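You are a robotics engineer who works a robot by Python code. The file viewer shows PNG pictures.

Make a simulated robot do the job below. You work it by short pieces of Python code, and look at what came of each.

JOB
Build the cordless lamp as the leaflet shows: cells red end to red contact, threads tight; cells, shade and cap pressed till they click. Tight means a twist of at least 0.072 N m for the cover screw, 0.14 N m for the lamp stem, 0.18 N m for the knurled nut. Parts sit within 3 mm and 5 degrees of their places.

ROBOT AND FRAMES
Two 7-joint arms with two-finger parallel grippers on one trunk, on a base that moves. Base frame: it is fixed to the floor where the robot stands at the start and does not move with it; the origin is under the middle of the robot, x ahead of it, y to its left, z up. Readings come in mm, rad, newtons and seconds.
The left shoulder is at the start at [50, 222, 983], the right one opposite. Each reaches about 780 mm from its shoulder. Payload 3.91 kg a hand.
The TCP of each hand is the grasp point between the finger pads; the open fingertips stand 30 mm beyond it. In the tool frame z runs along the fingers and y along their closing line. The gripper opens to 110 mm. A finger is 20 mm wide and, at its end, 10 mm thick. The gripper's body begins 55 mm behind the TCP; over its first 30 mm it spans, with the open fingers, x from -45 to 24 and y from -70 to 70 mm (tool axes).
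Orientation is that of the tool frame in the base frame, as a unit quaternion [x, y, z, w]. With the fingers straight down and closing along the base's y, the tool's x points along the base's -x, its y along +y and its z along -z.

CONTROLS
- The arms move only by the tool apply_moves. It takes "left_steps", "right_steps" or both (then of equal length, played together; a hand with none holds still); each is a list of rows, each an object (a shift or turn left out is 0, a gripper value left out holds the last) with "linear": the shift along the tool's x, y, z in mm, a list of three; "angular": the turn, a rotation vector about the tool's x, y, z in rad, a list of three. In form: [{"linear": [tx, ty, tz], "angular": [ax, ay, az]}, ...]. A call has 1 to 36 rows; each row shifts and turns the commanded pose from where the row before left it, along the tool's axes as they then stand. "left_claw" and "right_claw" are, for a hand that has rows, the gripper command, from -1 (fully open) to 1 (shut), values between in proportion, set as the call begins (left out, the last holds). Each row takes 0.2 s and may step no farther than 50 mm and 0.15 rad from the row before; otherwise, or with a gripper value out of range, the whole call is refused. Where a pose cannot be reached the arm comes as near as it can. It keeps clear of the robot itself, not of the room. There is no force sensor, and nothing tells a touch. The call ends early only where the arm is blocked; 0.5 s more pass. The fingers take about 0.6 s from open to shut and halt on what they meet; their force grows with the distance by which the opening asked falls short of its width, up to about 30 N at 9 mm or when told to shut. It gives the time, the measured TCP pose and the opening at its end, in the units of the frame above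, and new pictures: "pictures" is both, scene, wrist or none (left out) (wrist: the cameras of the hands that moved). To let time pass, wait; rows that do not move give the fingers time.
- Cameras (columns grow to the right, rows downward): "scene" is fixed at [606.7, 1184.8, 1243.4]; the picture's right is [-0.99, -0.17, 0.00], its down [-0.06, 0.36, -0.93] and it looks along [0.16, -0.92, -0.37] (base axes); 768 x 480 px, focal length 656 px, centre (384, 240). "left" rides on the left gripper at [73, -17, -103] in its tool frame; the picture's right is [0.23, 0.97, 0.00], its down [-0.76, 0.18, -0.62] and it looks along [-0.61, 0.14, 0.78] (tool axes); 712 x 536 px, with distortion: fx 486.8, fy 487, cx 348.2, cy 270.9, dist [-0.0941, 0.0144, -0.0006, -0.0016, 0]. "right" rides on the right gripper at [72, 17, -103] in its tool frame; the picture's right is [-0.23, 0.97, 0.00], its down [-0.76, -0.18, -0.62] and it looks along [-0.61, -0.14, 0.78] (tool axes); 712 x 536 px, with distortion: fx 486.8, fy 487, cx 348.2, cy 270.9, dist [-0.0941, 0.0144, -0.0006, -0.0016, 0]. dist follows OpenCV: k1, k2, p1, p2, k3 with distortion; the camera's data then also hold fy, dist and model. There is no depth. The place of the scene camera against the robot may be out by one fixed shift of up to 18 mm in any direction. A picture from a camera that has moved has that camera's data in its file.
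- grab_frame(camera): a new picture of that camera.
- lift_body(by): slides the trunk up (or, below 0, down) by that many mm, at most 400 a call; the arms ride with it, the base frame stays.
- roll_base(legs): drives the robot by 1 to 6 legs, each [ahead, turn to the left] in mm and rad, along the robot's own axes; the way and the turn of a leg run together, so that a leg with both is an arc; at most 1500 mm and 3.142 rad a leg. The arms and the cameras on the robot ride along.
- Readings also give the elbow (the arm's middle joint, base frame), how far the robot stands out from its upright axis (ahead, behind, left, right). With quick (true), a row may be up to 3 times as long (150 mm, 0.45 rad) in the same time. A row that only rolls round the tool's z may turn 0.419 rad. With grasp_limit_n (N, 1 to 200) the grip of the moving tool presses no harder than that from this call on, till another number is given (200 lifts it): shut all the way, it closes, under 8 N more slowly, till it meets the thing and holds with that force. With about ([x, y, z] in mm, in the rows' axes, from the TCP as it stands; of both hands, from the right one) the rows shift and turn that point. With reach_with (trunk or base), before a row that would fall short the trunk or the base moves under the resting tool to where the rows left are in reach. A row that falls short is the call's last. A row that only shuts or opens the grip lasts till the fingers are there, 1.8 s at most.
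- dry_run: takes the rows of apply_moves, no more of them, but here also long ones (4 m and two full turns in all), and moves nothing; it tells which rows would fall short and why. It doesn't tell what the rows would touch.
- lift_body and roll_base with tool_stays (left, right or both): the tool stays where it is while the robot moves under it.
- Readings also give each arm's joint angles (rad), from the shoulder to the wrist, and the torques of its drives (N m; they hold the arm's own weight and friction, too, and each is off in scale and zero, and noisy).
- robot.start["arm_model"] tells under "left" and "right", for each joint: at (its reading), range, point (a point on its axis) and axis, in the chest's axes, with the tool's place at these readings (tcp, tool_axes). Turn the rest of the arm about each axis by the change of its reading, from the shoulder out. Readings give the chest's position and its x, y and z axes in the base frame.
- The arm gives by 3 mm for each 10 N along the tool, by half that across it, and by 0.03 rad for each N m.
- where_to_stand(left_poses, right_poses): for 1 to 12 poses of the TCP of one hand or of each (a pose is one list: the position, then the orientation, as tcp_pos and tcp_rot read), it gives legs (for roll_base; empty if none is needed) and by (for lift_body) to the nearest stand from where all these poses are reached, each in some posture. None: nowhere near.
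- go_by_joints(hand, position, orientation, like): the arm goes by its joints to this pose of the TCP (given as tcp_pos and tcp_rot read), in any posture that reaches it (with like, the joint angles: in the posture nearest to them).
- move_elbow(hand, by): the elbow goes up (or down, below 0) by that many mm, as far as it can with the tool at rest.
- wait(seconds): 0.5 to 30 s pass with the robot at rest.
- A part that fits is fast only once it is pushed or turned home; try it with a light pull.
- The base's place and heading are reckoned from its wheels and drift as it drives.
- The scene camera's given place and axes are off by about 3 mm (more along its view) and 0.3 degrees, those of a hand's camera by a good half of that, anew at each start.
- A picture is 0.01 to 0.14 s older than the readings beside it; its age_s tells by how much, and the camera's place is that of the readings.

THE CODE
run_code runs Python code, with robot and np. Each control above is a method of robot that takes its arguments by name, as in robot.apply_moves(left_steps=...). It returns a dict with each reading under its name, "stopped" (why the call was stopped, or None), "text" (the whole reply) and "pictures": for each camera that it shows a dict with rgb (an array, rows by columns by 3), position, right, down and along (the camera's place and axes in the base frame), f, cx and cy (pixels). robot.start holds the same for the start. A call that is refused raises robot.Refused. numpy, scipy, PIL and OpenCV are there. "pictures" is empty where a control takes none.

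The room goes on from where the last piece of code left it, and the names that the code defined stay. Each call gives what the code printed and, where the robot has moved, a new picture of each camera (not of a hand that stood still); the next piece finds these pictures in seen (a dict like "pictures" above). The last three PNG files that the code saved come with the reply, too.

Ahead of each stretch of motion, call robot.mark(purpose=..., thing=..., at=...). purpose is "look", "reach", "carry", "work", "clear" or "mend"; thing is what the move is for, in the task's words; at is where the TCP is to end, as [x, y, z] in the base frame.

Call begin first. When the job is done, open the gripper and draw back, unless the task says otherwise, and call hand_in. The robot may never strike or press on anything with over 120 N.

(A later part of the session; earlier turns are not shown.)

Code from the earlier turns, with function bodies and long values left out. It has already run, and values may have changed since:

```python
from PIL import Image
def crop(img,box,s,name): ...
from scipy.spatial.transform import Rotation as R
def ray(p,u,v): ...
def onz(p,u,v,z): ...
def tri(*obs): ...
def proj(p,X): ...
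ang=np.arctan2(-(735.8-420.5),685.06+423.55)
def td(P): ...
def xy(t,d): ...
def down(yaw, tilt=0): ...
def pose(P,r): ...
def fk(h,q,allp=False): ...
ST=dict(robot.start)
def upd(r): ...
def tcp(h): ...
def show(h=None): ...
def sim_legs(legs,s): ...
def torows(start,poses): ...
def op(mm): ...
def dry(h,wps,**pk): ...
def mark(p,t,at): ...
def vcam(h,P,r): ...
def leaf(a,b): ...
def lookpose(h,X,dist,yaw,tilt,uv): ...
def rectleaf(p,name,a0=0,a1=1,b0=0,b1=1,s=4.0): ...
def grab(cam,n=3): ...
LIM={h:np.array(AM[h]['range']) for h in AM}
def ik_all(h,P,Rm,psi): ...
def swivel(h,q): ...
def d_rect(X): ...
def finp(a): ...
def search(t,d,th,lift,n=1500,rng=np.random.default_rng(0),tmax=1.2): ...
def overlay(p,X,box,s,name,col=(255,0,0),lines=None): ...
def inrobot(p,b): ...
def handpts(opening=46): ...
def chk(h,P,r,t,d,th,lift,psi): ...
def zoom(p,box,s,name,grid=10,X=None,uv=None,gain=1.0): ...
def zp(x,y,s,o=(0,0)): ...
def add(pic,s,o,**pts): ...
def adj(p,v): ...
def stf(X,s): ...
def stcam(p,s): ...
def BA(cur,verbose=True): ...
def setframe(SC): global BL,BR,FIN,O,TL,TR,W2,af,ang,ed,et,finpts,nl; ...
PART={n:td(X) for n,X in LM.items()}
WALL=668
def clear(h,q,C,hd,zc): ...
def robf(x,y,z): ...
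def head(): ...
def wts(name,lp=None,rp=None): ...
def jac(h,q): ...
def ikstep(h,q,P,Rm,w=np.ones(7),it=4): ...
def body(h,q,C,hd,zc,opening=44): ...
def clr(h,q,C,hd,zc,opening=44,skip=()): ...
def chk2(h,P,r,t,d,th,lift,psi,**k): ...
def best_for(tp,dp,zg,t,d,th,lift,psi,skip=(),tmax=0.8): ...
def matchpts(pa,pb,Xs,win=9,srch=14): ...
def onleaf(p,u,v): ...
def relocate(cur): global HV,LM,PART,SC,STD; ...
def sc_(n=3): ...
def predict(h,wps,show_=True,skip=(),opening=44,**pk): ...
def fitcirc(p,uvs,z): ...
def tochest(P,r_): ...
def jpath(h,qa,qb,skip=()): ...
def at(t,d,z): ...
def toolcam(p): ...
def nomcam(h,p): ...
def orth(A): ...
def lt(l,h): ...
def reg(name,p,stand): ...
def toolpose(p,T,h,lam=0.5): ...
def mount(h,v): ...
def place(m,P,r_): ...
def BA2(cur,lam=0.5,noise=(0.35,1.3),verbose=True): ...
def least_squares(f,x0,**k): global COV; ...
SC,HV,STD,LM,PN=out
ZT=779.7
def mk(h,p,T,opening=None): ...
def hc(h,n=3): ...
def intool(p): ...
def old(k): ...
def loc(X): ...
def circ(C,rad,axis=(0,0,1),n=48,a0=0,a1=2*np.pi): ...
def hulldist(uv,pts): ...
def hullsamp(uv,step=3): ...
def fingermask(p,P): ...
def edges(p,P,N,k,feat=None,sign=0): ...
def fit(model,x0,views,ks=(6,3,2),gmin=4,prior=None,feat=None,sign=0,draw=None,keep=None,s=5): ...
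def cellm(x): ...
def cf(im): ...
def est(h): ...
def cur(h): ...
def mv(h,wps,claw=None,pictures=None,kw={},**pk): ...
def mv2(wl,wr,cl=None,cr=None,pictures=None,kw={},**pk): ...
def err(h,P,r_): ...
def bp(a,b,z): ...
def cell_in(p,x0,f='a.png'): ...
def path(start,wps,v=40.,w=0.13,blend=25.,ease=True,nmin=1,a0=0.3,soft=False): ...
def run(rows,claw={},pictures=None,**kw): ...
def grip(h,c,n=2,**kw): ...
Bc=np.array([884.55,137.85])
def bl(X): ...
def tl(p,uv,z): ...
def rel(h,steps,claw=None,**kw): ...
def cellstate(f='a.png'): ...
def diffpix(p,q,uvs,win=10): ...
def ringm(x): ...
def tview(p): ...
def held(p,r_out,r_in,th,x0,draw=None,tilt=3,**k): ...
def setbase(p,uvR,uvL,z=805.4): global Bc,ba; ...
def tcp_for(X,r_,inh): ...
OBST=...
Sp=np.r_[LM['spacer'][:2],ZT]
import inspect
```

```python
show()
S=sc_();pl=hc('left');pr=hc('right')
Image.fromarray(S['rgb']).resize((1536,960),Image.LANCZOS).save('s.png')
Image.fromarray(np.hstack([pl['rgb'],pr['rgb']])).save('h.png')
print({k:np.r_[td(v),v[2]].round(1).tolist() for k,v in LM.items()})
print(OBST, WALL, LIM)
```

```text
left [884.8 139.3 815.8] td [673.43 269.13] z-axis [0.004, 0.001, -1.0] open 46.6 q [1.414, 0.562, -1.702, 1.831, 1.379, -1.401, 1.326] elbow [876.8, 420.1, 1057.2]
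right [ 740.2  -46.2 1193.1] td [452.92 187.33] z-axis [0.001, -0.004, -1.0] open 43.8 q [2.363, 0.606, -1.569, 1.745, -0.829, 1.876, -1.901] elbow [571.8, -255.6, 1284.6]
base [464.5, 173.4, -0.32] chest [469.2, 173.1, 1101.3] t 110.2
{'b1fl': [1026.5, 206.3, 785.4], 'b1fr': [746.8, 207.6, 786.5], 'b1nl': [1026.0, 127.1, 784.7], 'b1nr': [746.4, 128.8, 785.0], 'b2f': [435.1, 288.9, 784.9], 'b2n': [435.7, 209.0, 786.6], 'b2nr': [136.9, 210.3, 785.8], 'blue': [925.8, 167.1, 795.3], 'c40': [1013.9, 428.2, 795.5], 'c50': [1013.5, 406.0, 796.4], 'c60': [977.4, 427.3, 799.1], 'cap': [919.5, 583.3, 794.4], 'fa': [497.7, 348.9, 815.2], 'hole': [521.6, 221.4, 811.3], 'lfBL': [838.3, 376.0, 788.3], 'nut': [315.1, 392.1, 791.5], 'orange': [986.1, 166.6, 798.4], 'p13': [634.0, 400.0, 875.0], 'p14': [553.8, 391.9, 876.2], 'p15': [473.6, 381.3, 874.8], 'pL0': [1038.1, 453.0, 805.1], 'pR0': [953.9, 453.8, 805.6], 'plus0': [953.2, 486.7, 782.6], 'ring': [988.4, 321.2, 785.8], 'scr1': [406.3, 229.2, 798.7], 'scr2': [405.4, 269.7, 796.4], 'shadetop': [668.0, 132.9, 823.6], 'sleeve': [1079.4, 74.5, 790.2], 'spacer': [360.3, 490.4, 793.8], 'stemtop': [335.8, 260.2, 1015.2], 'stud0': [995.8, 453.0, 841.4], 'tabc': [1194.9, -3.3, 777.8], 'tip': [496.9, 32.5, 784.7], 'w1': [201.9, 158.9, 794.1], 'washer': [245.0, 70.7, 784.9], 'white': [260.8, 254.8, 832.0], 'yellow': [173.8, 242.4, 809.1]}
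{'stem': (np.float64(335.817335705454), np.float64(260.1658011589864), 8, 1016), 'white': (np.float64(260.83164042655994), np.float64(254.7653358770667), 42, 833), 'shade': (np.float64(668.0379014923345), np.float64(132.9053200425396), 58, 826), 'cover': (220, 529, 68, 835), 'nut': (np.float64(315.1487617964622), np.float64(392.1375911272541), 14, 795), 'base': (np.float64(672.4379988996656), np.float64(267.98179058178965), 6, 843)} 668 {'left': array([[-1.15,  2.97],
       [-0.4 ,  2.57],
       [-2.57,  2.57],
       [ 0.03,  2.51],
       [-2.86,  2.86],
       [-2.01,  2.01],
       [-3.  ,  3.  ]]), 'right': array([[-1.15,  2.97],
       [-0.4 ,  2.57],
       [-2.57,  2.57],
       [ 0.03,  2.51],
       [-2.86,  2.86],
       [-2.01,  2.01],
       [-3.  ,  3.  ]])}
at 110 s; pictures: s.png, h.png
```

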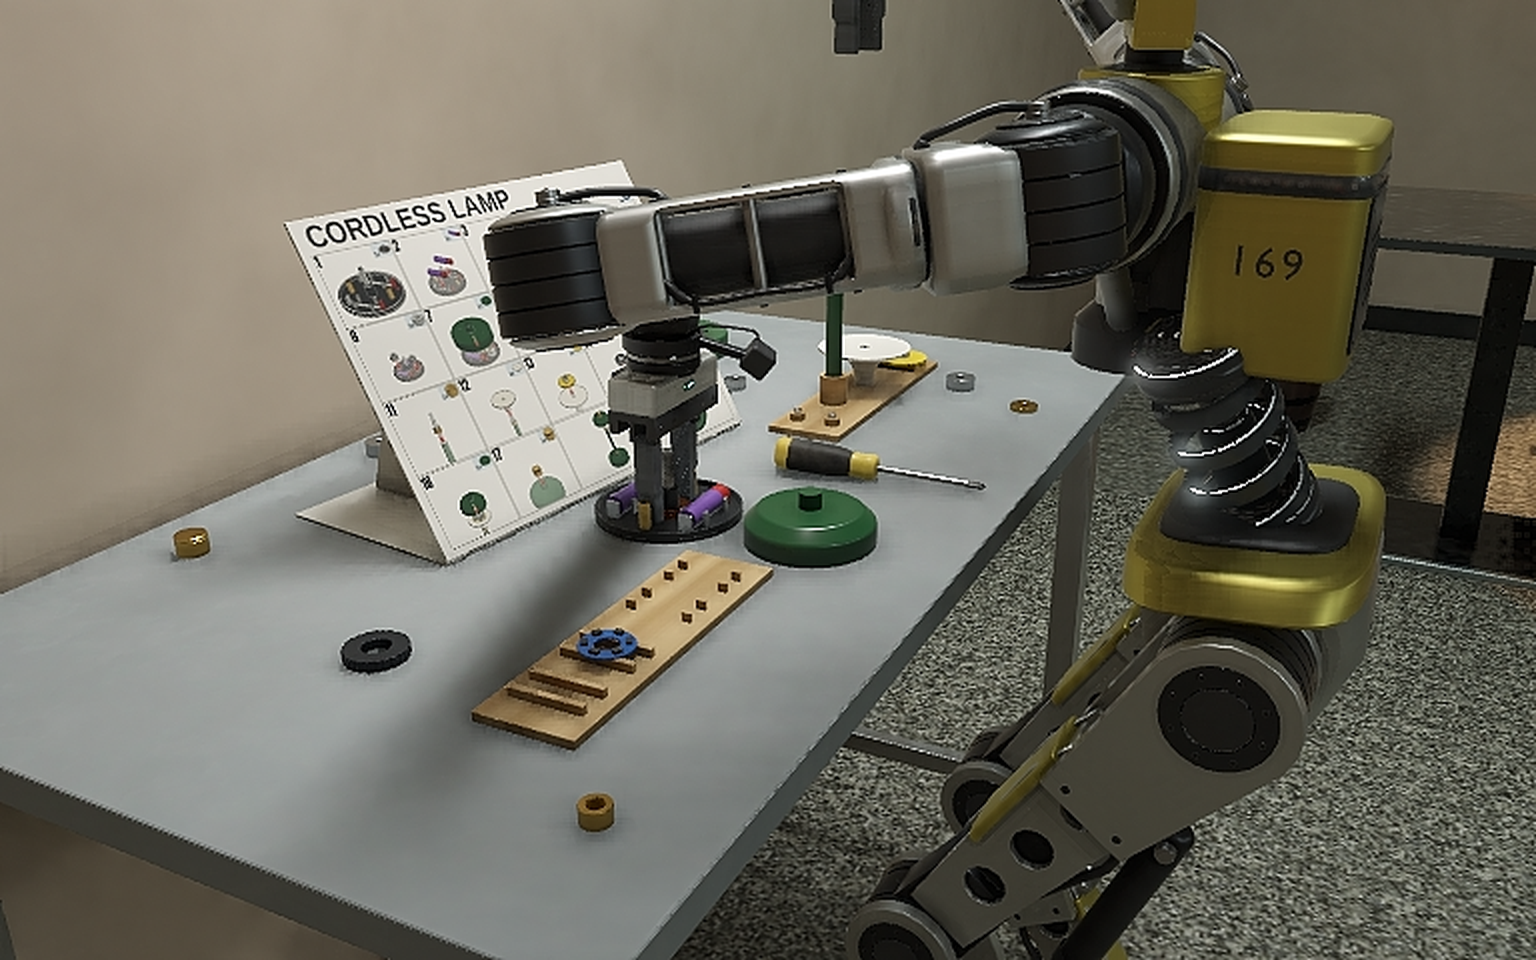

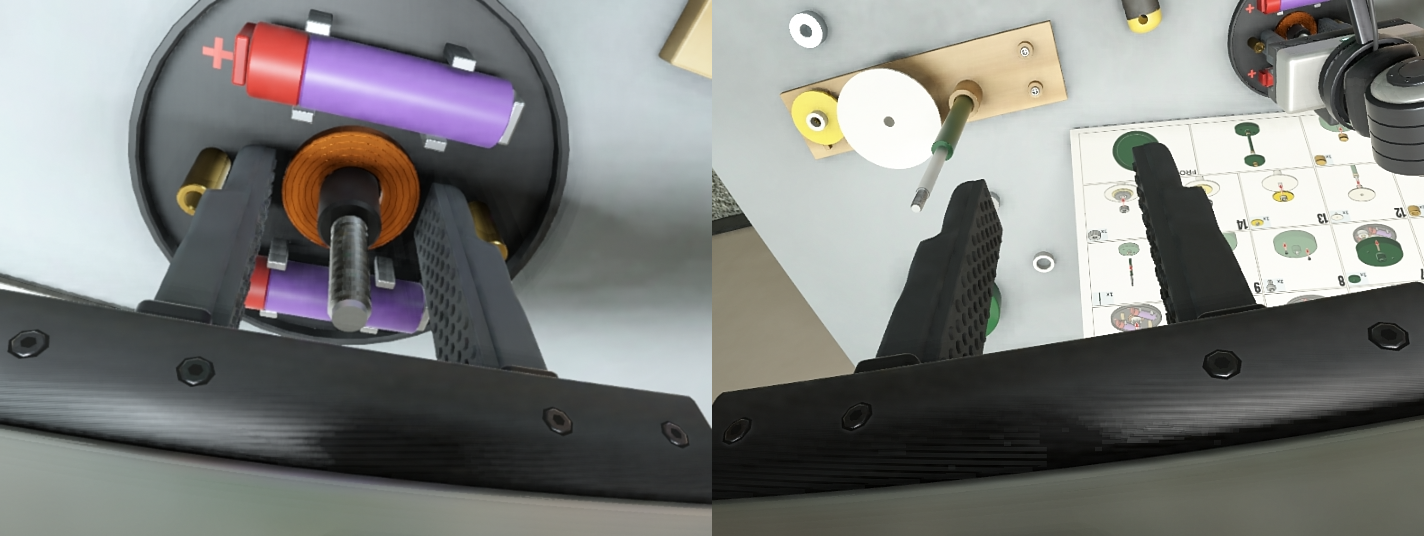

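```python
def pred2(h,q,start,wps,skip=(),opening=44,C=None,hd=None,**pk):
    q=np.array(q,float);C=np.array(ST['chest position']) if C is None else np.array(C);hd=head() if hd is None else hd;Rz=R.from_euler('z',hd);worst={};qs=[];em=0
    for P,r_ in path(start,wps,v=20,w=0.07,ease=False,**pk):
        q,e1,e2=ikstep(h,q,Rz.inv().apply(P-C),(Rz.inv()*r_).as_matrix());qs.append(q);em=max(em,e1,e2*300)
        for k,v in clr(h,q,C[:2],hd,C[2],opening,skip).items():worst[k]=min(worst.get(k,999),v)
    qs=np.array(qs);mar=np.minimum(qs-LIM[h][:,0],LIM[h][:,1]-qs).min(0)
    return q,worst,em,mar
FL=R.from_euler('z',np.pi)
pr=hc('right')
x=fit(ringm,[*LM['spacer'][:2],792,12.5,9.5,12],[pr],prior=[3,3,2,2,2,2],draw='a.png')
sp=np.r_[LM['spacer'][:2],ZT]
q0=ST['right_joint angles'];s0=tcp('right')
import time;t0=time.time()
for flip in (0,1):
  for yaw in (-0.3,0,0.3,0.6,0.9):
    for tilt in (0.2,0.4,0.6):
        r_=down(ang+yaw,tilt)*(FL if flip else R.identity())
        G=sp+[0,0,3+10*np.sin(tilt)]-r_.apply([0,0,27])
        H=G-r_.apply([0,0,90])
        mid=np.r_[xy(330,380),1100]
        rm=down(ang-np.pi/2+yaw/2,0) if flip else down(ang+yaw/2,tilt/2)
        q,w,e,mar=pred2('right',q0,s0,[(mid,rm),(H,r_),(G,r_)],skip=('base','shade'))
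        print(flip,yaw,tilt,'err',round(e),'sw',round(swivel('right',q),2),q.round(2),'mar',mar.min().round(2),mar.argmin()+1,w)
print(time.time()-t0)
```

```text
fit [1003.05 -228.23  792.17    9.46    9.49    6.17] n 49 median 0.11
0 -0.3 0.2 err 0 sw 1.26 [ 1.52  0.36 -1.91  0.86 -1.52  1.13 -2.32] mar 0.13 6 {'leaf': -3, 'wall': 142, 'stem': 3, 'white': 126, 'cover': 42, 'nut': 62}
0 -0.3 0.4 err 0 sw 1.23 [ 1.56  0.46 -1.97  1.15 -1.8   0.99 -2.01] mar 0.14 6 {'leaf': -3, 'wall': 157, 'stem': -1, 'white': 108, 'cover': 42, 'nut': 58}
0 -0.3 0.6 err 0 sw 1.2 [ 1.56  0.51 -2.03  1.34 -2.14  0.94 -1.69] mar 0.14 6 {'leaf': -4, 'wall': 157, 'stem': -18, 'white': 94, 'cover': 43, 'nut': 47}
0 0 0.2 err 0 sw 1.31 [ 1.5   0.4  -1.86  0.88 -1.51  1.11 -2.65] mar 0.13 6 {'leaf': 0, 'wall': 149, 'stem': 6, 'white': 109, 'cover': 39, 'nut': 71}
0 0 0.4 err 0 sw 1.29 [ 1.53  0.54 -1.91  1.18 -1.76  0.91 -2.38] mar 0.14 6 {'leaf': 1, 'wall': 167, 'stem': 8, 'white': 83, 'cover': 41, 'nut': 65}
0 0 0.6 err 0 sw 1.26 [ 1.52  0.62 -1.96  1.38 -2.1   0.78 -2.06] mar 0.14 6 {'leaf': 1, 'wall': 167, 'stem': -5, 'white': 60, 'cover': 41, 'nut': 51}
0 0.3 0.2 err 19 sw 1.35 [ 1.48  0.45 -1.8   0.87 -1.5   1.11 -2.98] mar 0.02 7 {'leaf': 5, 'wall': 142, 'stem': 19, 'white': 101, 'cover': 23, 'nut': 81}
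0 0.3 0.4 err 0 sw 1.35 [ 1.48  0.58 -1.83  1.15 -1.64  0.88 -2.82] mar 0.13 6 {'leaf': 15, 'wall': 157, 'stem': 21, 'white': 74, 'cover': 35, 'nut': 64}
0 0.3 0.6 err 0 sw 1.32 [ 1.47  0.7  -1.87  1.34 -1.88  0.65 -2.59] mar 0.14 6 {'leaf': 23, 'wall': 157, 'stem': 20, 'white': 46, 'cover': 34, 'nut': 43}
0 0.6 0.2 err 208 sw 1.69 [ 1.66  0.59 -1.42  1.33 -1.58  1.63 -2.99] mar 0.01 7 {'leaf': 23, 'wall': 201, 'stem': 84, 'white': 197, 'cover': 150, 'nut': 177}
0 0.6 0.4 err 141 sw 1.61 [ 1.58  0.71 -1.52  1.43 -1.64  1.23 -3.  ] mar 0.0 7 {'leaf': 6, 'wall': 192, 'stem': 52, 'white': 162, 'cover': 95, 'nut': 118}
0 0.6 0.6 err 134 sw 1.57 [ 1.55  0.81 -1.57  1.53 -1.67  0.98 -2.99] mar 0.01 7 {'leaf': 13, 'wall': 179, 'stem': 55, 'white': 131, 'cover': 86, 'nut': 112}
0 0.9 0.2 err 296 sw 1.76 [ 1.71  0.69 -1.27  1.68 -1.56  1.86 -2.99] mar 0.01 7 {'leaf': 87, 'wall': 234, 'stem': 81, 'white': 226, 'cover': 218, 'nut': 239}
0 0.9 0.4 err 294 sw 1.73 [ 1.73  0.72 -1.31  1.71 -1.53  1.73 -2.98] mar 0.02 7 {'leaf': 76, 'wall': 239, 'stem': 98, 'white': 230, 'cover': 218, 'nut': 240}
0 0.9 0.6 err 280 sw 1.81 [ 1.59  0.86 -1.19  1.85 -1.59  1.59 -3.  ] mar 0.0 7 {'leaf': 75, 'wall': 241, 'stem': 82, 'white': 214, 'cover': 197, 'nut': 219}
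1 -0.3 0.2 err 0 sw 0.88 [ 1.66  0.28 -2.3   0.86 -1.15  0.97  0.78] mar 0.14 6 {'leaf': -3, 'wall': 100, 'stem': 18, 'white': 148, 'cover': 42, 'nut': 62}
1 -0.3 0.4 err 0 sw 0.83 [ 1.74  0.34 -2.38  1.15 -1.48  0.77  1.15] mar 0.14 6 {'leaf': -3, 'wall': 130, 'stem': 14, 'white': 134, 'cover': 42, 'nut': 57}
1 -0.3 0.6 err 0 sw 0.86 [ 1.75  0.39 -2.38  1.34 -1.96  0.75  1.58] mar 0.14 6 {'leaf': -4, 'wall': 157, 'stem': -6, 'white': 116, 'cover': 43, 'nut': 45}
1 0 0.2 err 0 sw 0.95 [ 1.64  0.33 -2.24  0.88 -1.17  0.96  0.45] mar 0.14 6 {'leaf': 0, 'wall': 102, 'stem': 18, 'white': 148, 'cover': 39, 'nut': 66}
1 0 0.4 err 0 sw 0.93 [ 1.72  0.44 -2.3   1.18 -1.47  0.71  0.77] mar 0.14 6 {'leaf': 1, 'wall': 134, 'stem': 15, 'white': 129, 'cover': 41, 'nut': 51}
1 0 0.6 err 0 sw 0.96 [ 1.72  0.52 -2.3   1.38 -1.98  0.61  1.22] mar 0.14 6 {'leaf': 1, 'wall': 166, 'stem': -2, 'white': 105, 'cover': 41, 'nut': 36}
1 0.3 0.2 err 0 sw 1.02 [ 1.61  0.36 -2.17  0.86 -1.16  0.97  0.09] mar 0.14 6 {'leaf': 6, 'wall': 109, 'stem': 19, 'white': 153, 'cover': 35, 'nut': 70}
1 0.3 0.4 err 0 sw 1.02 [ 1.67  0.51 -2.2   1.15 -1.36  0.7   0.3 ] mar 0.14 6 {'leaf': 12, 'wall': 139, 'stem': 24, 'white': 132, 'cover': 35, 'nut': 54}
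1 0.3 0.6 err 0 sw 1.02 [ 1.68  0.61 -2.23  1.34 -1.72  0.47  0.63] mar 0.14 6 {'leaf': 23, 'wall': 157, 'stem': 19, 'white': 105, 'cover': 34, 'nut': 38}
1 0.6 0.2 err 0 sw 1.08 [ 1.57  0.37 -2.09  0.8  -1.13  1.02 -0.28] mar 0.14 6 {'leaf': -2, 'wall': 120, 'stem': 19, 'white': 151, 'cover': 27, 'nut': 69}
1 0.6 0.4 err 0 sw 1.12 [ 1.6   0.54 -2.08  1.06 -1.2   0.76 -0.21] mar 0.14 6 {'leaf': 19, 'wall': 145, 'stem': 35, 'white': 130, 'cover': 20, 'nut': 53}
1 0.6 0.6 err 0 sw 1.15 [ 1.58  0.67 -2.07  1.23 -1.27  0.51 -0.18] mar 0.14 6 {'leaf': 40, 'wall': 149, 'stem': 45, 'white': 103, 'cover': 14, 'nut': 37}
1 0.9 0.2 err 0 sw 1.14 [ 1.53  0.35 -2.02  0.7  -1.1   1.09 -0.67] mar 0.14 6 {'leaf': -7, 'wall': 126, 'stem': 15, 'white': 148, 'cover': 26, 'nut': 66}
1 0.9 0.4 err 0 sw 1.2 [ 1.53  0.52 -1.98  0.91 -1.06  0.89 -0.7 ] mar 0.13 6 {'leaf': 26, 'wall': 137, 'stem': 40, 'white': 131, 'cover': 17, 'nut': 52}
1 0.9 0.6 err 0 sw 1.25 [ 1.48  0.65 -1.91  1.03 -0.96  0.72 -0.83] mar 0.13 6 {'leaf': 48, 'wall': 144, 'stem': 61, 'white': 110, 'cover': 7, 'nut': 36}
4.9359095096588135
at 110 s; pictures: a.png
```

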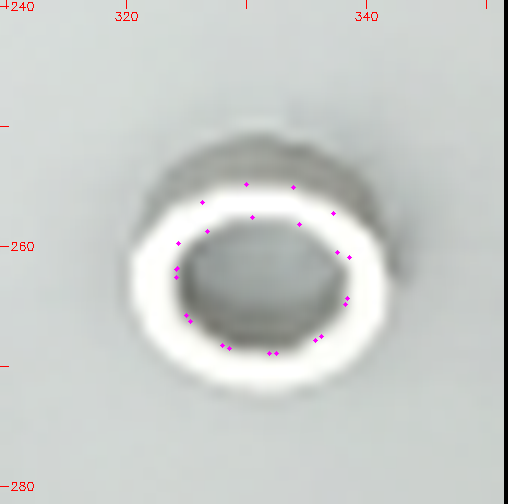

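```python
x=fit(ringm,[*LM['spacer'][:2],792,14,9.5,12],[pr],prior=[3,3,0.5,1,1,1],draw='a.png',ks=(2,1.5),gmin=2)
def dn(yaw,tilt=0,flip=True): return down(ang+yaw,tilt)*(FL if flip else R.identity())
sp=np.r_[x[:2],ZT]
for yaw,tilt in((0.6,0.45),(0.7,0.45),(0.8,0.45),(0.7,0.5)):
    r_=dn(yaw,tilt);G=sp+[0,0,1.5+10*np.sin(tilt)]-r_.apply([0,0,30]);H=G-r_.apply([0,0,60])+[0,0,10]
    mid=np.r_[xy(345,360),1110];rm=down(ang-1.3,0)
    q,w,e,mar=pred2('right',q0,s0,[(mid,rm),(H+[0,0,60],r_),(H,r_),(G,r_)],skip=('base','shade'))
    print(yaw,tilt,round(e),round(swivel('right',q),2),q,mar,w)
    r2=dn(0.1,tilt);G2=np.r_[Bc,789.5+10*np.sin(tilt)]-r2.apply([0,0,30])
    for nm,wp in (('low',[(G+[0,0,70],r_),(np.r_[xy(385,330),900],r_),(np.r_[xy(480,260),905],dn(0.5,tilt)),(G2+[0,0,70],r2)]),
                  ('high',[(G+[0,0,150],r_),(np.r_[xy(370,400),1060],r_),(np.r_[xy(480,280),1040],dn(0.5,tilt)),(G2+[0,0,120],r2),(G2+[0,0,70],r2)])):
        q2,w,e,mar=pred2('right',q,(G,r_),wp,opening=28);print('   ',nm,round(e),round(swivel('right',q2),2),q2,mar.min(),w)
```

```text
fit [1000.93 -225.68  791.99   12.62   10.51   12.07] n 47 median 0.47
0.6 0.45 0 1.11 [ 1.61  0.58 -2.11  1.12 -1.2   0.69 -0.2 ] [0.61 0.98 0.44 0.77 1.63 0.14 1.14] {'leaf': 24, 'wall': 150, 'stem': 38, 'white': 123, 'cover': 20, 'nut': 50}
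    low 0 1.02 [ 1.91 -0.11 -1.98  1.76 -1.78  1.16  1.83] 0.23880091279906024 {'leaf': 4, 'wall': 153, 'stem': -13, 'white': 103, 'shade': 74, 'cover': 37, 'nut': 69, 'base': 19}
    high 0 0.69 [ 2.13 -0.23 -2.16  1.76 -1.59  0.9   1.87] 0.1681192902122281 {'leaf': 14, 'wall': 153, 'stem': 44, 'white': 131, 'shade': 76, 'cover': 38, 'nut': 69, 'base': 27}
0.7 0.45 0 1.14 [ 1.58  0.58 -2.06  1.07 -1.14  0.73 -0.38] [0.61 0.98 0.48 0.77 1.7  0.14 1.14] {'leaf': 26, 'wall': 148, 'stem': 42, 'white': 122, 'cover': 17, 'nut': 49}
    low 0 1.03 [ 1.9  -0.11 -1.98  1.76 -1.79  1.16  1.83] 0.25669531819566993 {'leaf': 4, 'wall': 151, 'stem': -14, 'white': 103, 'shade': 74, 'cover': 36, 'nut': 68, 'base': 19}
    high 0 0.68 [ 2.14 -0.24 -2.17  1.76 -1.59  0.89  1.87] 0.1646110644848467 {'leaf': 13, 'wall': 151, 'stem': 48, 'white': 131, 'shade': 76, 'cover': 36, 'nut': 68, 'base': 27}
0.8 0.45 0 1.17 [ 1.56  0.57 -2.02  1.02 -1.08  0.78 -0.55] [0.61 0.97 0.52 0.77 1.76 0.14 1.14] {'leaf': 28, 'wall': 146, 'stem': 45, 'white': 123, 'cover': 16, 'nut': 48}
    low 0 1.04 [ 1.9  -0.11 -1.98  1.76 -1.79  1.17  1.83] 0.2722734053481015 {'leaf': 4, 'wall': 146, 'stem': -16, 'white': 104, 'shade': 74, 'cover': 36, 'nut': 67, 'base': 19}
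    high 0 0.67 [ 2.14 -0.24 -2.17  1.76 -1.58  0.89  1.87] 0.1613469014902474 {'leaf': 12, 'wall': 146, 'stem': 51, 'white': 131, 'shade': 76, 'cover': 36, 'nut': 68, 'base': 27}
0.7 0.5 0 1.15 [ 1.58  0.61 -2.06  1.11 -1.14  0.67 -0.39] [0.61 1.01 0.48 0.77 1.69 0.14 1.14] {'leaf': 33, 'wall': 148, 'stem': 45, 'white': 116, 'cover': 15, 'nut': 45}
    low 0 1.08 [ 1.86 -0.1  -1.95  1.79 -1.88  1.22  1.88] 0.2486524659482101 {'leaf': 10, 'wall': 153, 'stem': -20, 'white': 99, 'shade': 74, 'cover': 33, 'nut': 64, 'base': 19}
    high 0 0.7 [ 2.12 -0.24 -2.15  1.79 -1.68  0.93  1.95] 0.16636100549786736 {'leaf': 16, 'wall': 153, 'stem': 50, 'white': 125, 'shade': 76, 'cover': 34, 'nut': 64, 'base': 27}
at 110 s; pictures: a.png
```

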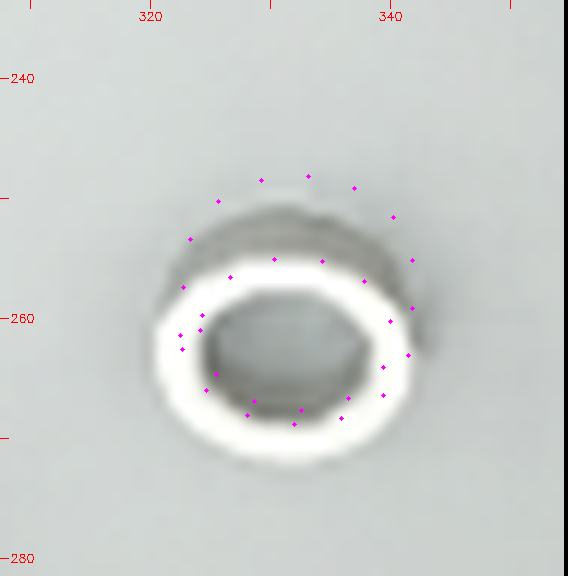

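```python
sp=np.array([1003.05,-228.23,ZT]);tilt=0.5;rS=dn(0.7,tilt)
GS=sp+[0,0,1.5+10*np.sin(tilt)]-rS.apply([0,0,30]);HS=GS-rS.apply([0,0,40])+[0,0,15]
wr=[(np.r_[xy(345,360),1110],down(ang-1.3,0)),(HS+[0,0,70],rS),(HS,rS)]
Pl,rl=cur('left');HB=np.r_[LM['blue'][:2],880];rB=down(ang+0.1)
wl=[(Pl+[0,0,85],rl),(np.r_[xy(800,230),915],rB),(HB,rB)]
predict('left',wl,skip=('base',));predict('right',wr)
mark('reach','white spacer ring',HS)
mv2(wl,wr,None,op(46))
err('right',HS,rS);err('left',HB,rB);show()
pr=hc('right');pl=hc('left')
```

```text
q end [ 1.52  1.57 -1.64  2.28  1.49 -1.48  0.82] min [ 1.44  0.57 -1.68  1.85  1.41 -1.57  0.82] max [ 1.59  1.57 -1.58  2.28  1.58 -1.43  1.33] err 0.0 swivel 1.51 {'leaf': 71, 'wall': 353, 'stem': 270, 'white': 315, 'shade': 72, 'cover': 394, 'nut': 314}
q end [ 1.71  0.7  -2.07  1.25 -1.16  0.74 -0.34] min [ 1.71  0.62 -2.07  1.25 -1.16  0.74 -1.87] max [ 2.36  0.73 -1.59  1.74 -0.84  1.87 -0.32] err 0.0 swivel 1.17 {'leaf': 29, 'wall': 160, 'stem': 67, 'white': 124, 'shade': 358, 'cover': 32, 'nut': 72, 'base': 336}
right at [ 972.45 -240.07  862.74] off [0.4  1.02 0.32] rot off mrad [-0.75  2.81 -0.82] open 46.1 q7 -0.328
left at [862.8  411.26 881.27] off [-0.94  0.53  1.27] rot off mrad [4.   3.82 1.28] open 46.6 q7 0.824
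left [862.8 410.4 881.7] td [925.22 166.26] z-axis [-0.004, 0.004, -1.0] open 46.6 q [1.475, 1.567, -1.613, 2.271, 1.482, -1.47, 0.824] elbow [700.3, 644.6, 1101.5]
right [ 971.  -240.1  862.6] td [337.81 465.93] z-axis [0.44, 0.182, -0.879] open 46.1 q [1.674, 0.709, -2.03, 1.241, -1.196, 0.749, -0.328] elbow [616.2, -299.1, 1120.4]
base [464.4, 173.4, -0.32] chest [468.0, 174.1, 1106.3] t 115.5
at 115 s; pictures: scene, right, left
```

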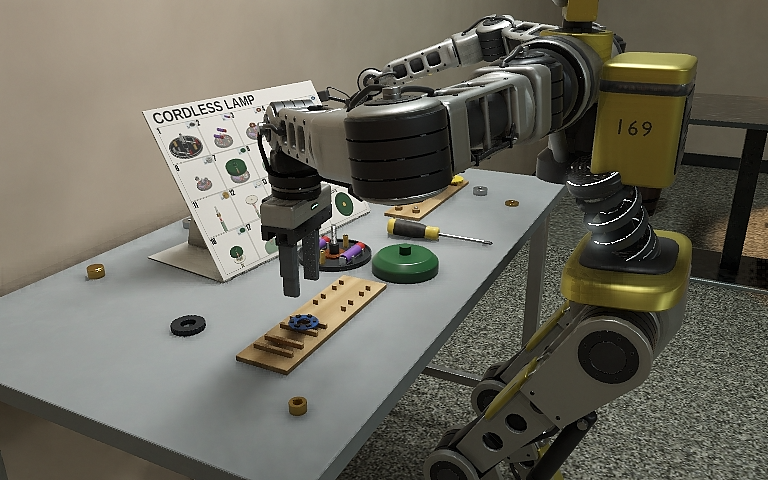

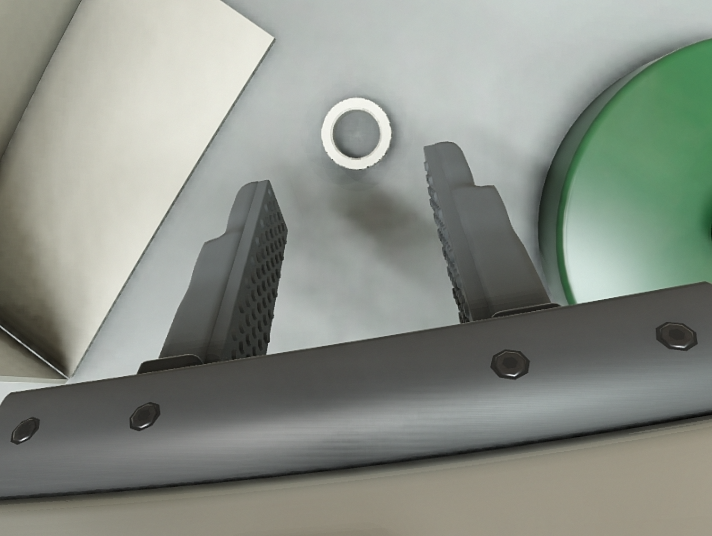

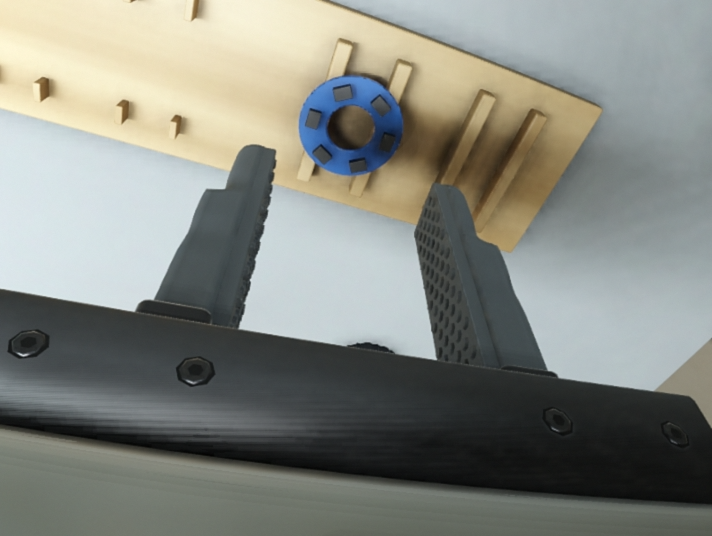

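```python
prS=pr;plB=pl
X0=onz(pr,357,133,790);print(X0)
x=fit(lambda v:[circ(v[:3],v[3]),circ(v[:3],v[4])],[*X0,14,9.5],[pr],prior=[3,3,0.01,2,2],draw='a.png',ks=(4,2))
# triangulate against the earlier picture
xs=x
Xb=onz(pl,351,126,795);print(Xb)
xb=fit(ringm,[*Xb,21,9.5,2],[pl],prior=[3,3,0.01,2,2,1],draw='b.png',ks=(4,2))
print(pr['position'],pr['position']-x[:3])
```

```text
[1006.38 -227.98  790.  ]
fit [1006.11 -227.49  790.     13.97    9.52] n 192 median 0.13
[863.25 412.6  795.  ]
fit [864.13 412.36 795.    21.3    9.67   0.23] n 240 median 0.18
[ 992.47 -249.36  988.81] [-13.63 -21.87 198.81]
at 115 s; pictures: a.png, b.png
```

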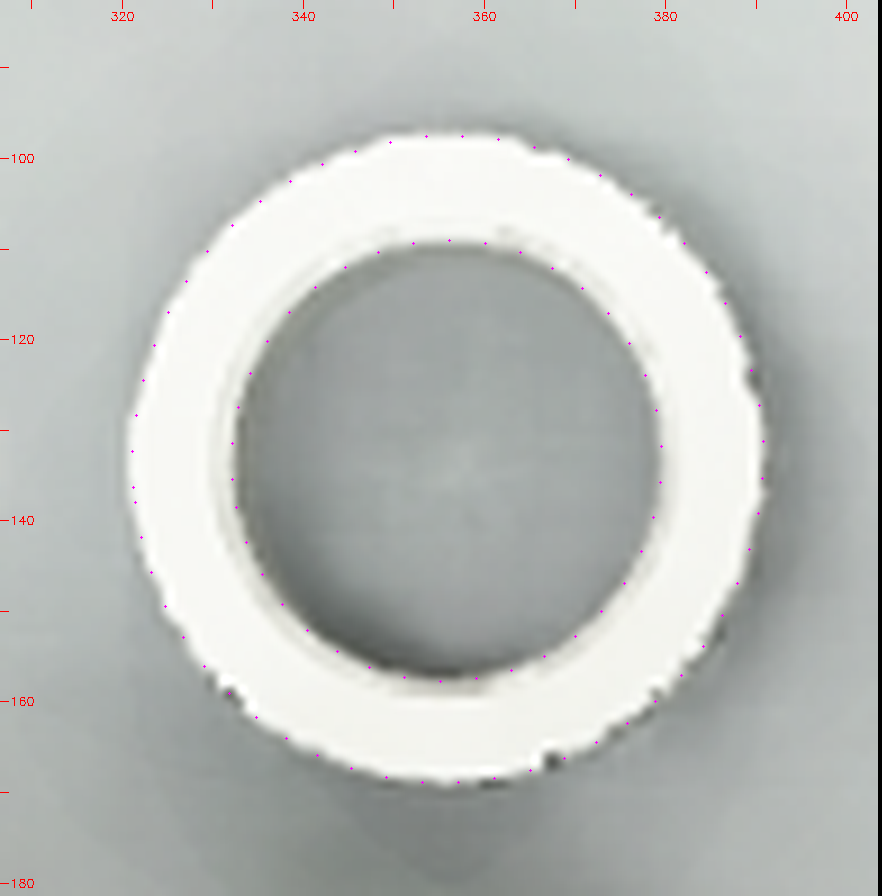

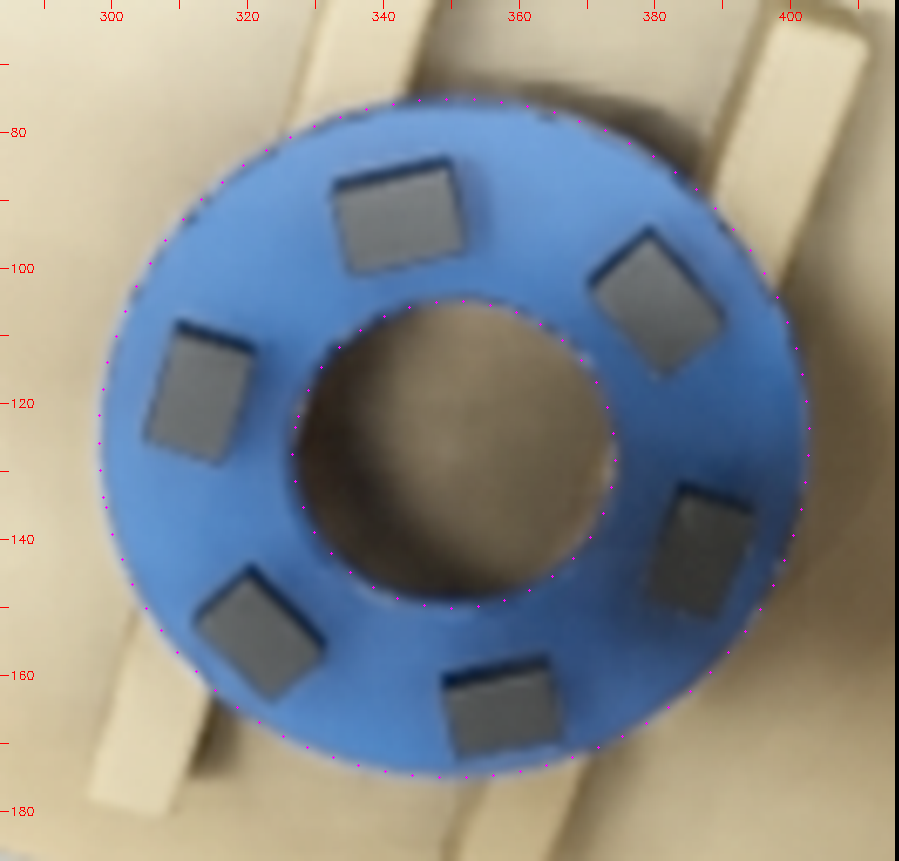

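```python
sp=np.r_[xs[:2],ZT];fw=np.array([np.cos(ang+0.7),np.sin(ang+0.7),0])
GS=sp+fw*3+[0,0,1.0+10*np.sin(tilt)]-rS.apply([0,0,30])
mark('reach','white spacer ring',GS)
mv('right',[(GS+[0,0,15]-fw*3,rS),(GS,rS)],v=25,blend=8)
err('right',GS,rS)
p=hc('right');x=fit(lambda v:[circ(v[:3],14),circ(v[:3],9.5)],[*xs[:2],790],[p],prior=[3,3,3],draw='a.png',ks=(6,3,2))
print('in tool',p['T'][1].inv().apply(x-p['T'][0]))
```

```text
right at [ 995.5  -232.61  812.03] off [-0.09 -0.76  0.21] rot off mrad [ 0.6  -3.98  0.78] open 46.1 q7 -0.414
fit [1006.18 -228.01  789.14] n 245 median 0.19
in tool [-0.87 -0.17 25.66]
at 117 s; pictures: scene, right, a.png
```

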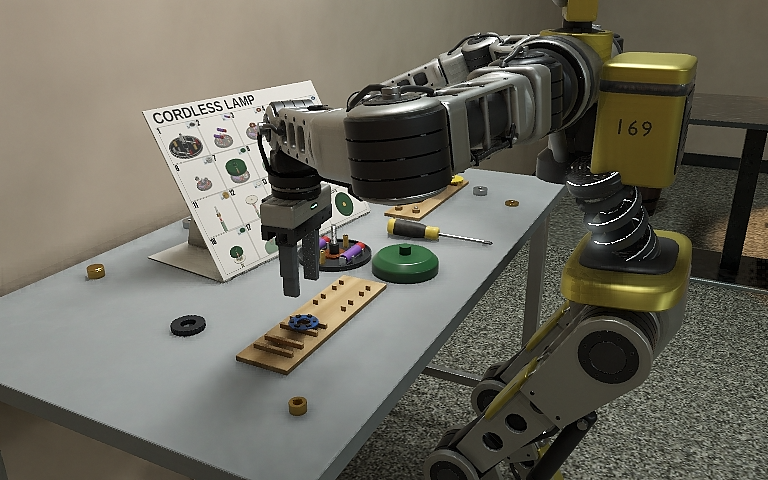

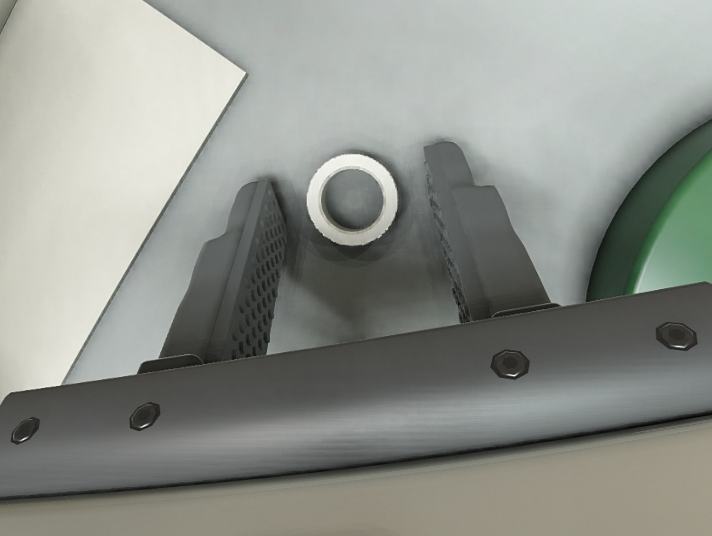

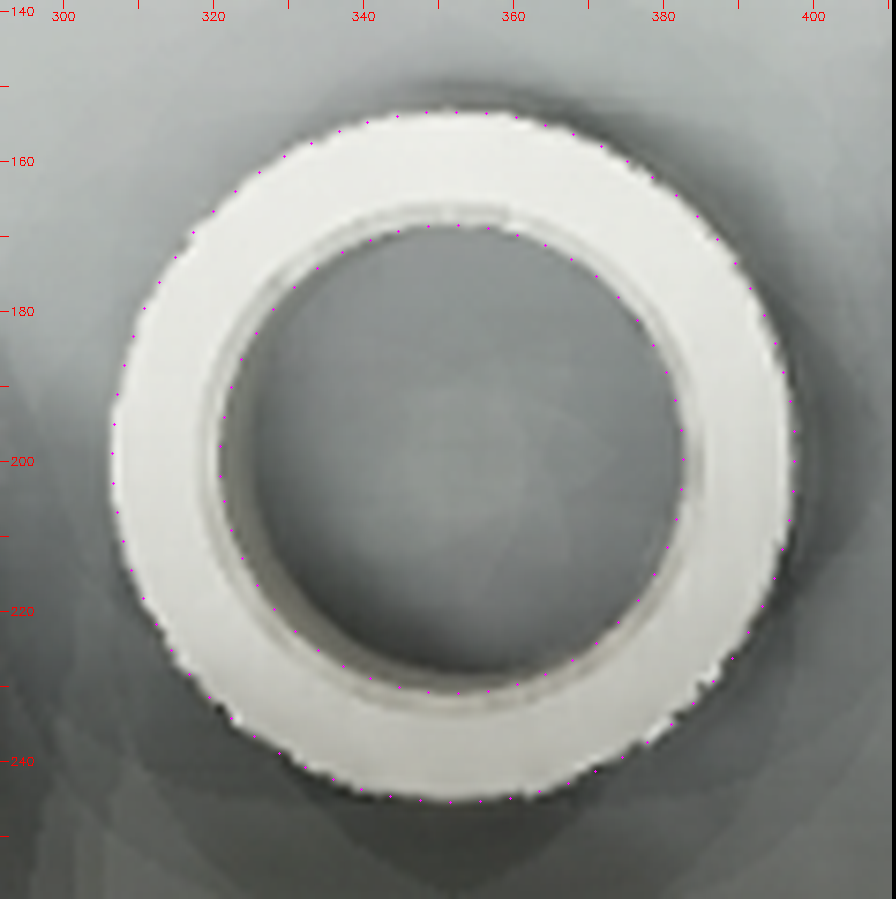

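```python
G2=cur('right')[0]+fw*3+[0,0,-0.6]
mv('right',[(G2,rS)])
grip('right',1,n=3)
p0=hc('right')
mark('carry','white spacer ring',G2+[0,0,60])
mv('right',[(G2+[0,0,25],rS),(G2+[0,0,70]-fw*15,rS)],soft=True)
p1=hc('right');print(ST['right_opening'],diffpix(p0,p1,[(352,165),(325,190)],win=8))
def heldv(p,ro,ri,x0,th=None,draw=None,ks=(6,3,2),up=None,**k):
    """level ring held in the hand: world fit, returns world centre of top face and in-tool offset"""
    m=(lambda v:[circ(v[:3],ro)]+([circ(v[:3],ri)] if ri else [])) if th is None else (lambda v:[np.vstack([circ(v[:3],ro),circ(v[:3]-[0,0,th],ro)])]+([circ(v[:3],ri)] if ri else []))
    x=fit(m,x0,[p],prior=[5,5,3],draw=draw,ks=ks,**k);t=p['T'][1].inv().apply(x-p['T'][0]);print('in tool',t);return x,t
x,inS=heldv(p1,14,9.5,p1['T'][0]+p1['T'][1].apply([-3.5,0,24]),draw='a.png')
```

```text
opening 26.7
26.7 [(-0.5, -0.1, 0.97), (0.0, -0.4, 0.94)]
fit [ 990.72 -234.1   858.57] n 181 median 0.2
in tool [-3.41 -0.02 23.19]
at 121 s; pictures: scene, right, a.png
```

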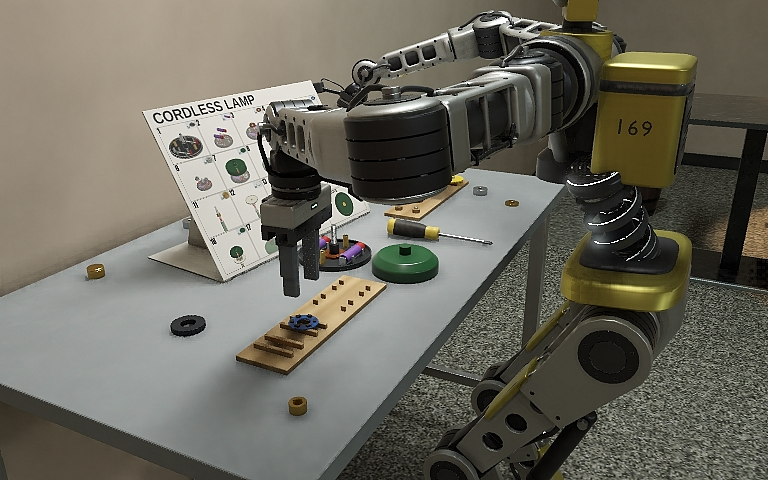

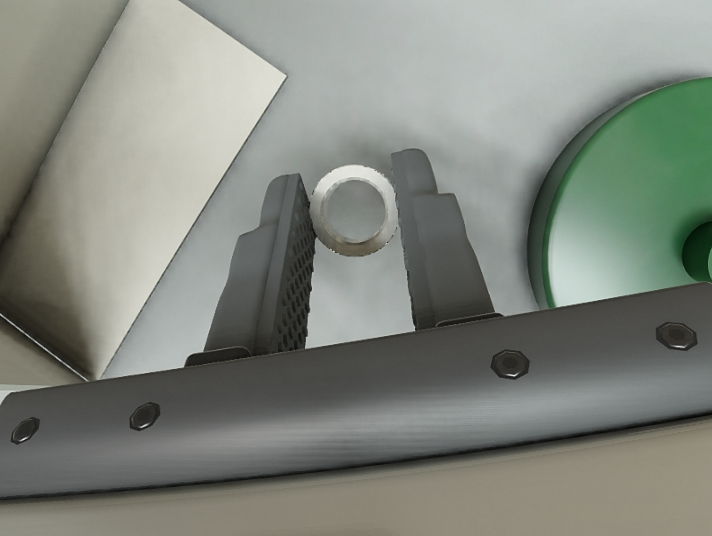

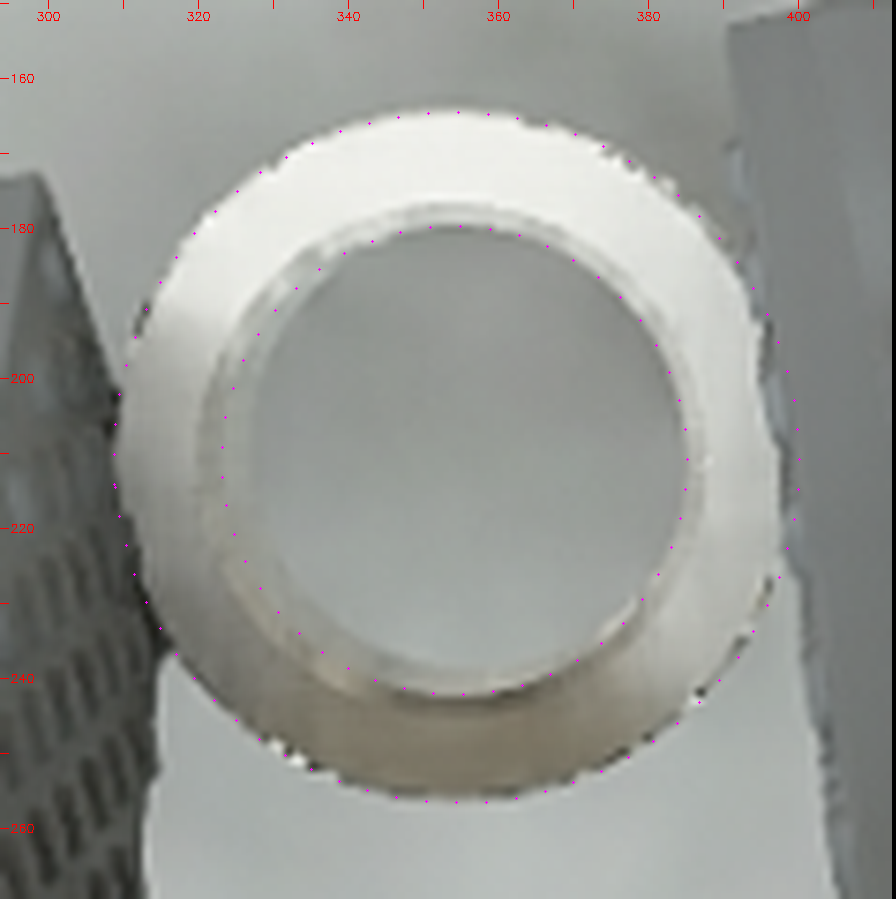

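```python
r2=dn(0.1,tilt);T2=tcp_for(np.r_[Bc,862],r2,inS);q0=ST['right_joint angles'];s0=tcp('right');print(td(s0[0]),s0[0][2],td(T2),T2[2])
cands={
'a':[(np.r_[xy(335,400),1000],rS),(np.r_[xy(360,330),1080],rS),(np.r_[xy(480,260),1060],dn(0.5,tilt)),(T2+[0,0,40],r2),(T2,r2)],
'b':[(np.r_[xy(340,390),1000],rS),(np.r_[xy(385,330),1040],rS),(np.r_[xy(480,270),1020],dn(0.5,tilt)),(T2+[0,0,40],r2),(T2,r2)],
'c':[(np.r_[xy(340,380),1020],rS),(np.r_[xy(380,310),1060],dn(0.6,tilt)),(np.r_[xy(500,250),1030],dn(0.4,tilt)),(T2+[0,0,40],r2),(T2,r2)],
}
for k,wp in cands.items():
    q2,w,e,mar=pred2('right',q0,s0,wp,opening=28);print(k,round(e),round(swivel('right',q2),2),q2,mar.min(),w)
```

```text
[344.66 475.3 ] 880.2 [671.61 259.9 ] 883.985150167401
a 0 0.8 [ 2.03 -0.21 -2.14  1.76 -1.75  0.98  1.93] 0.19485984188075525 {'leaf': 23, 'wall': 168, 'stem': 54, 'white': 144, 'shade': 80, 'cover': 55, 'nut': 96, 'base': 23}
b 0 0.86 [ 1.99 -0.18 -2.1   1.76 -1.79  1.03  1.92] 0.22064367837860768 {'leaf': 22, 'wall': 169, 'stem': 39, 'white': 143, 'shade': 80, 'cover': 56, 'nut': 95, 'base': 23}
c 0 0.83 [ 2.01 -0.19 -2.12  1.76 -1.77  1.01  1.93] 0.21024832297959983 {'leaf': 22, 'wall': 168, 'stem': 47, 'white': 143, 'shade': 80, 'cover': 56, 'nut': 95, 'base': 23}
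at 121 s; pictures: none, as the robot has not moved
```

```python
mark('carry','white spacer ring',T2)
mv('right',cands['a'])
err('right',T2,r2);show('right')
p=hc('right');x,inS=heldv(p,14,9.5,p['T'][0]+p['T'][1].apply(inS))
zoom(p,(200,60,520,340),3,'a.png',X=[bp(0,0,841.2),bp(0,0,805.4),bp(42.2,0,805.4),bp(-42.2,0,805.4)])
```

```text
right at [874.96 141.47 884.58] off [-0.49  1.13  0.6 ] rot off mrad [-1.15 -4.13  6.49] open 26.7 q7 1.929
right [873.9 141.7 885.2] td [672.43 258.02] z-axis [0.473, -0.096, -0.876] open 26.7 q [2.002, -0.185, -2.103, 1.768, -1.787, 1.026, 1.929] elbow [723.6, -68.9, 1216.7]
base [464.4, 173.4, -0.32] chest [467.8, 173.6, 1105.0] t 125.2
fit [883.08 139.83 862.7 ] n 184 median 0.19
in tool [-3.32 -0.01 23.17]
at 125 s; pictures: scene, right, a.png
```

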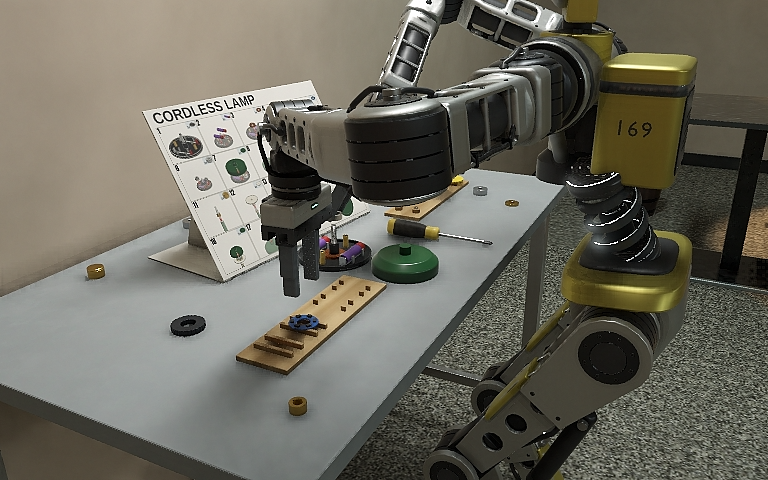

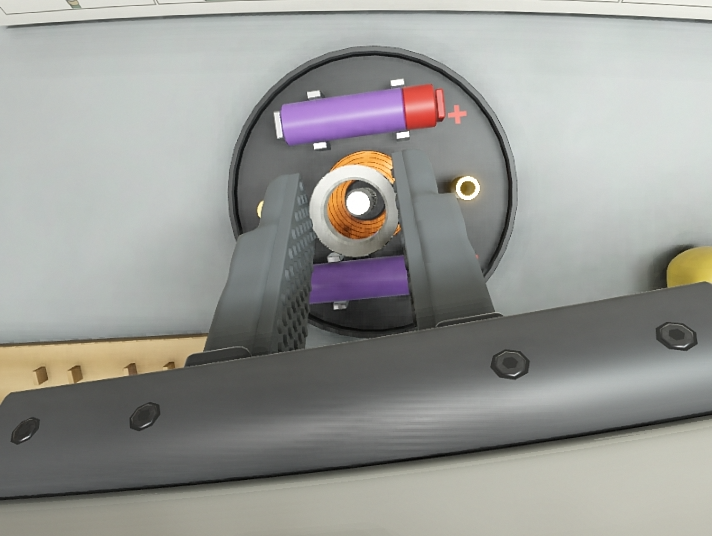

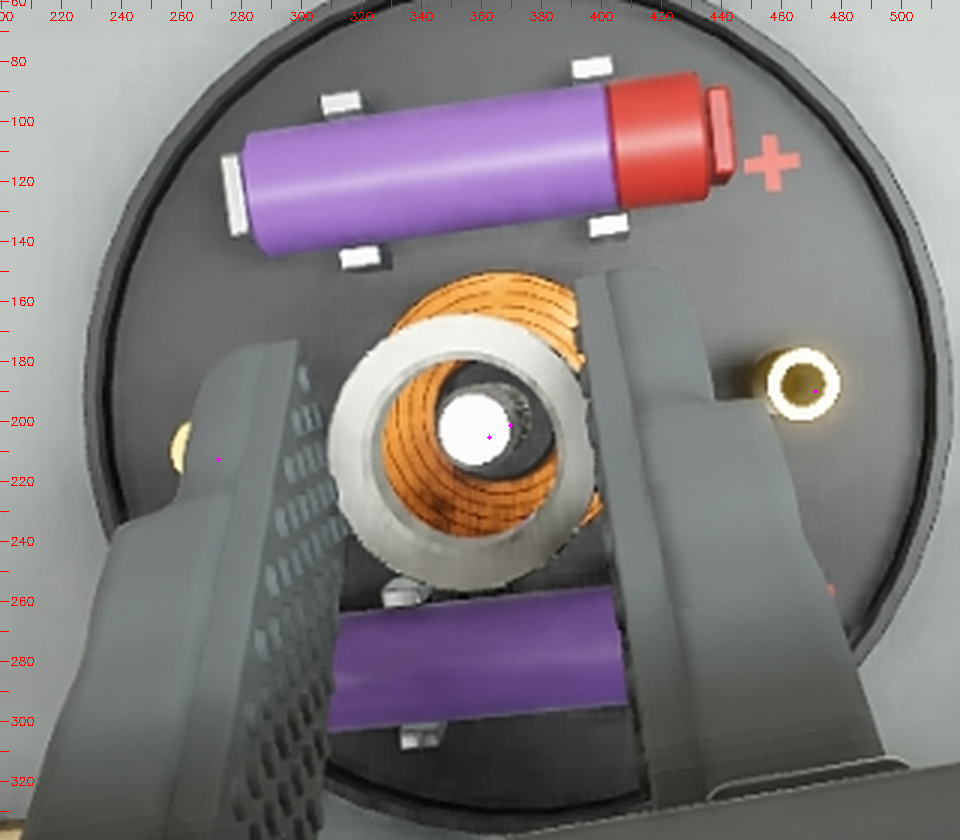

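```python
st=onz(p,*zp(474,429,3,(200,60)),841.2);print(st)
xx=fit(lambda v:[circ([v[0],v[1],841.2],v[2])],[*st[:2],4.3],[p],ks=(3,2))
po=fit(lambda v:[circ([v[0],v[1],805.4],v[2])],[*st[:2],8.7],[p],ks=(3,2),draw='a.png',keep=lambda p,j,E:E[:,1]>200)
print(onz(p,*zp(803,384,3,(200,60)),805.4),bp(-42.2,0,805.4))
tg=xx[:2]
T3=tcp_for(np.r_[tg,818.5],r2,inS)
mv('right',[(np.r_[T3[:2],cur('right')[0][2]-8],r2),(T3,r2)],v=20,blend=5)
err('right',T3,r2)
p=hc('right');x,inS=heldv(p,14,9.5,p['T'][0]+p['T'][1].apply(inS))
zoom(p,(280,140,440,280),6,'b.png',X=np.vstack([circ(np.r_[tg,805.4],9),circ(np.r_[tg,841.2],4.3)]))
```

```text
[884.93 139.99 841.2 ]
fit [884.87 139.99   4.09] n 38 median 0.09
fit [884.47 139.64   8.76] n 30 median 0.25
[873.14  99.37 805.4 ] [871.66  98.16 805.4 ]
right at [876.03 139.08 840.38] off [-0.81 -2.58 -0.05] rot off mrad [ 6.92 -0.56 -2.05] open 26.7 q7 1.955
fit [884.06 137.64 818.43] n 171 median 0.24
in tool [-3.35 -0.1  23.18]
at 127 s; pictures: scene, right, a.png, b.png
```

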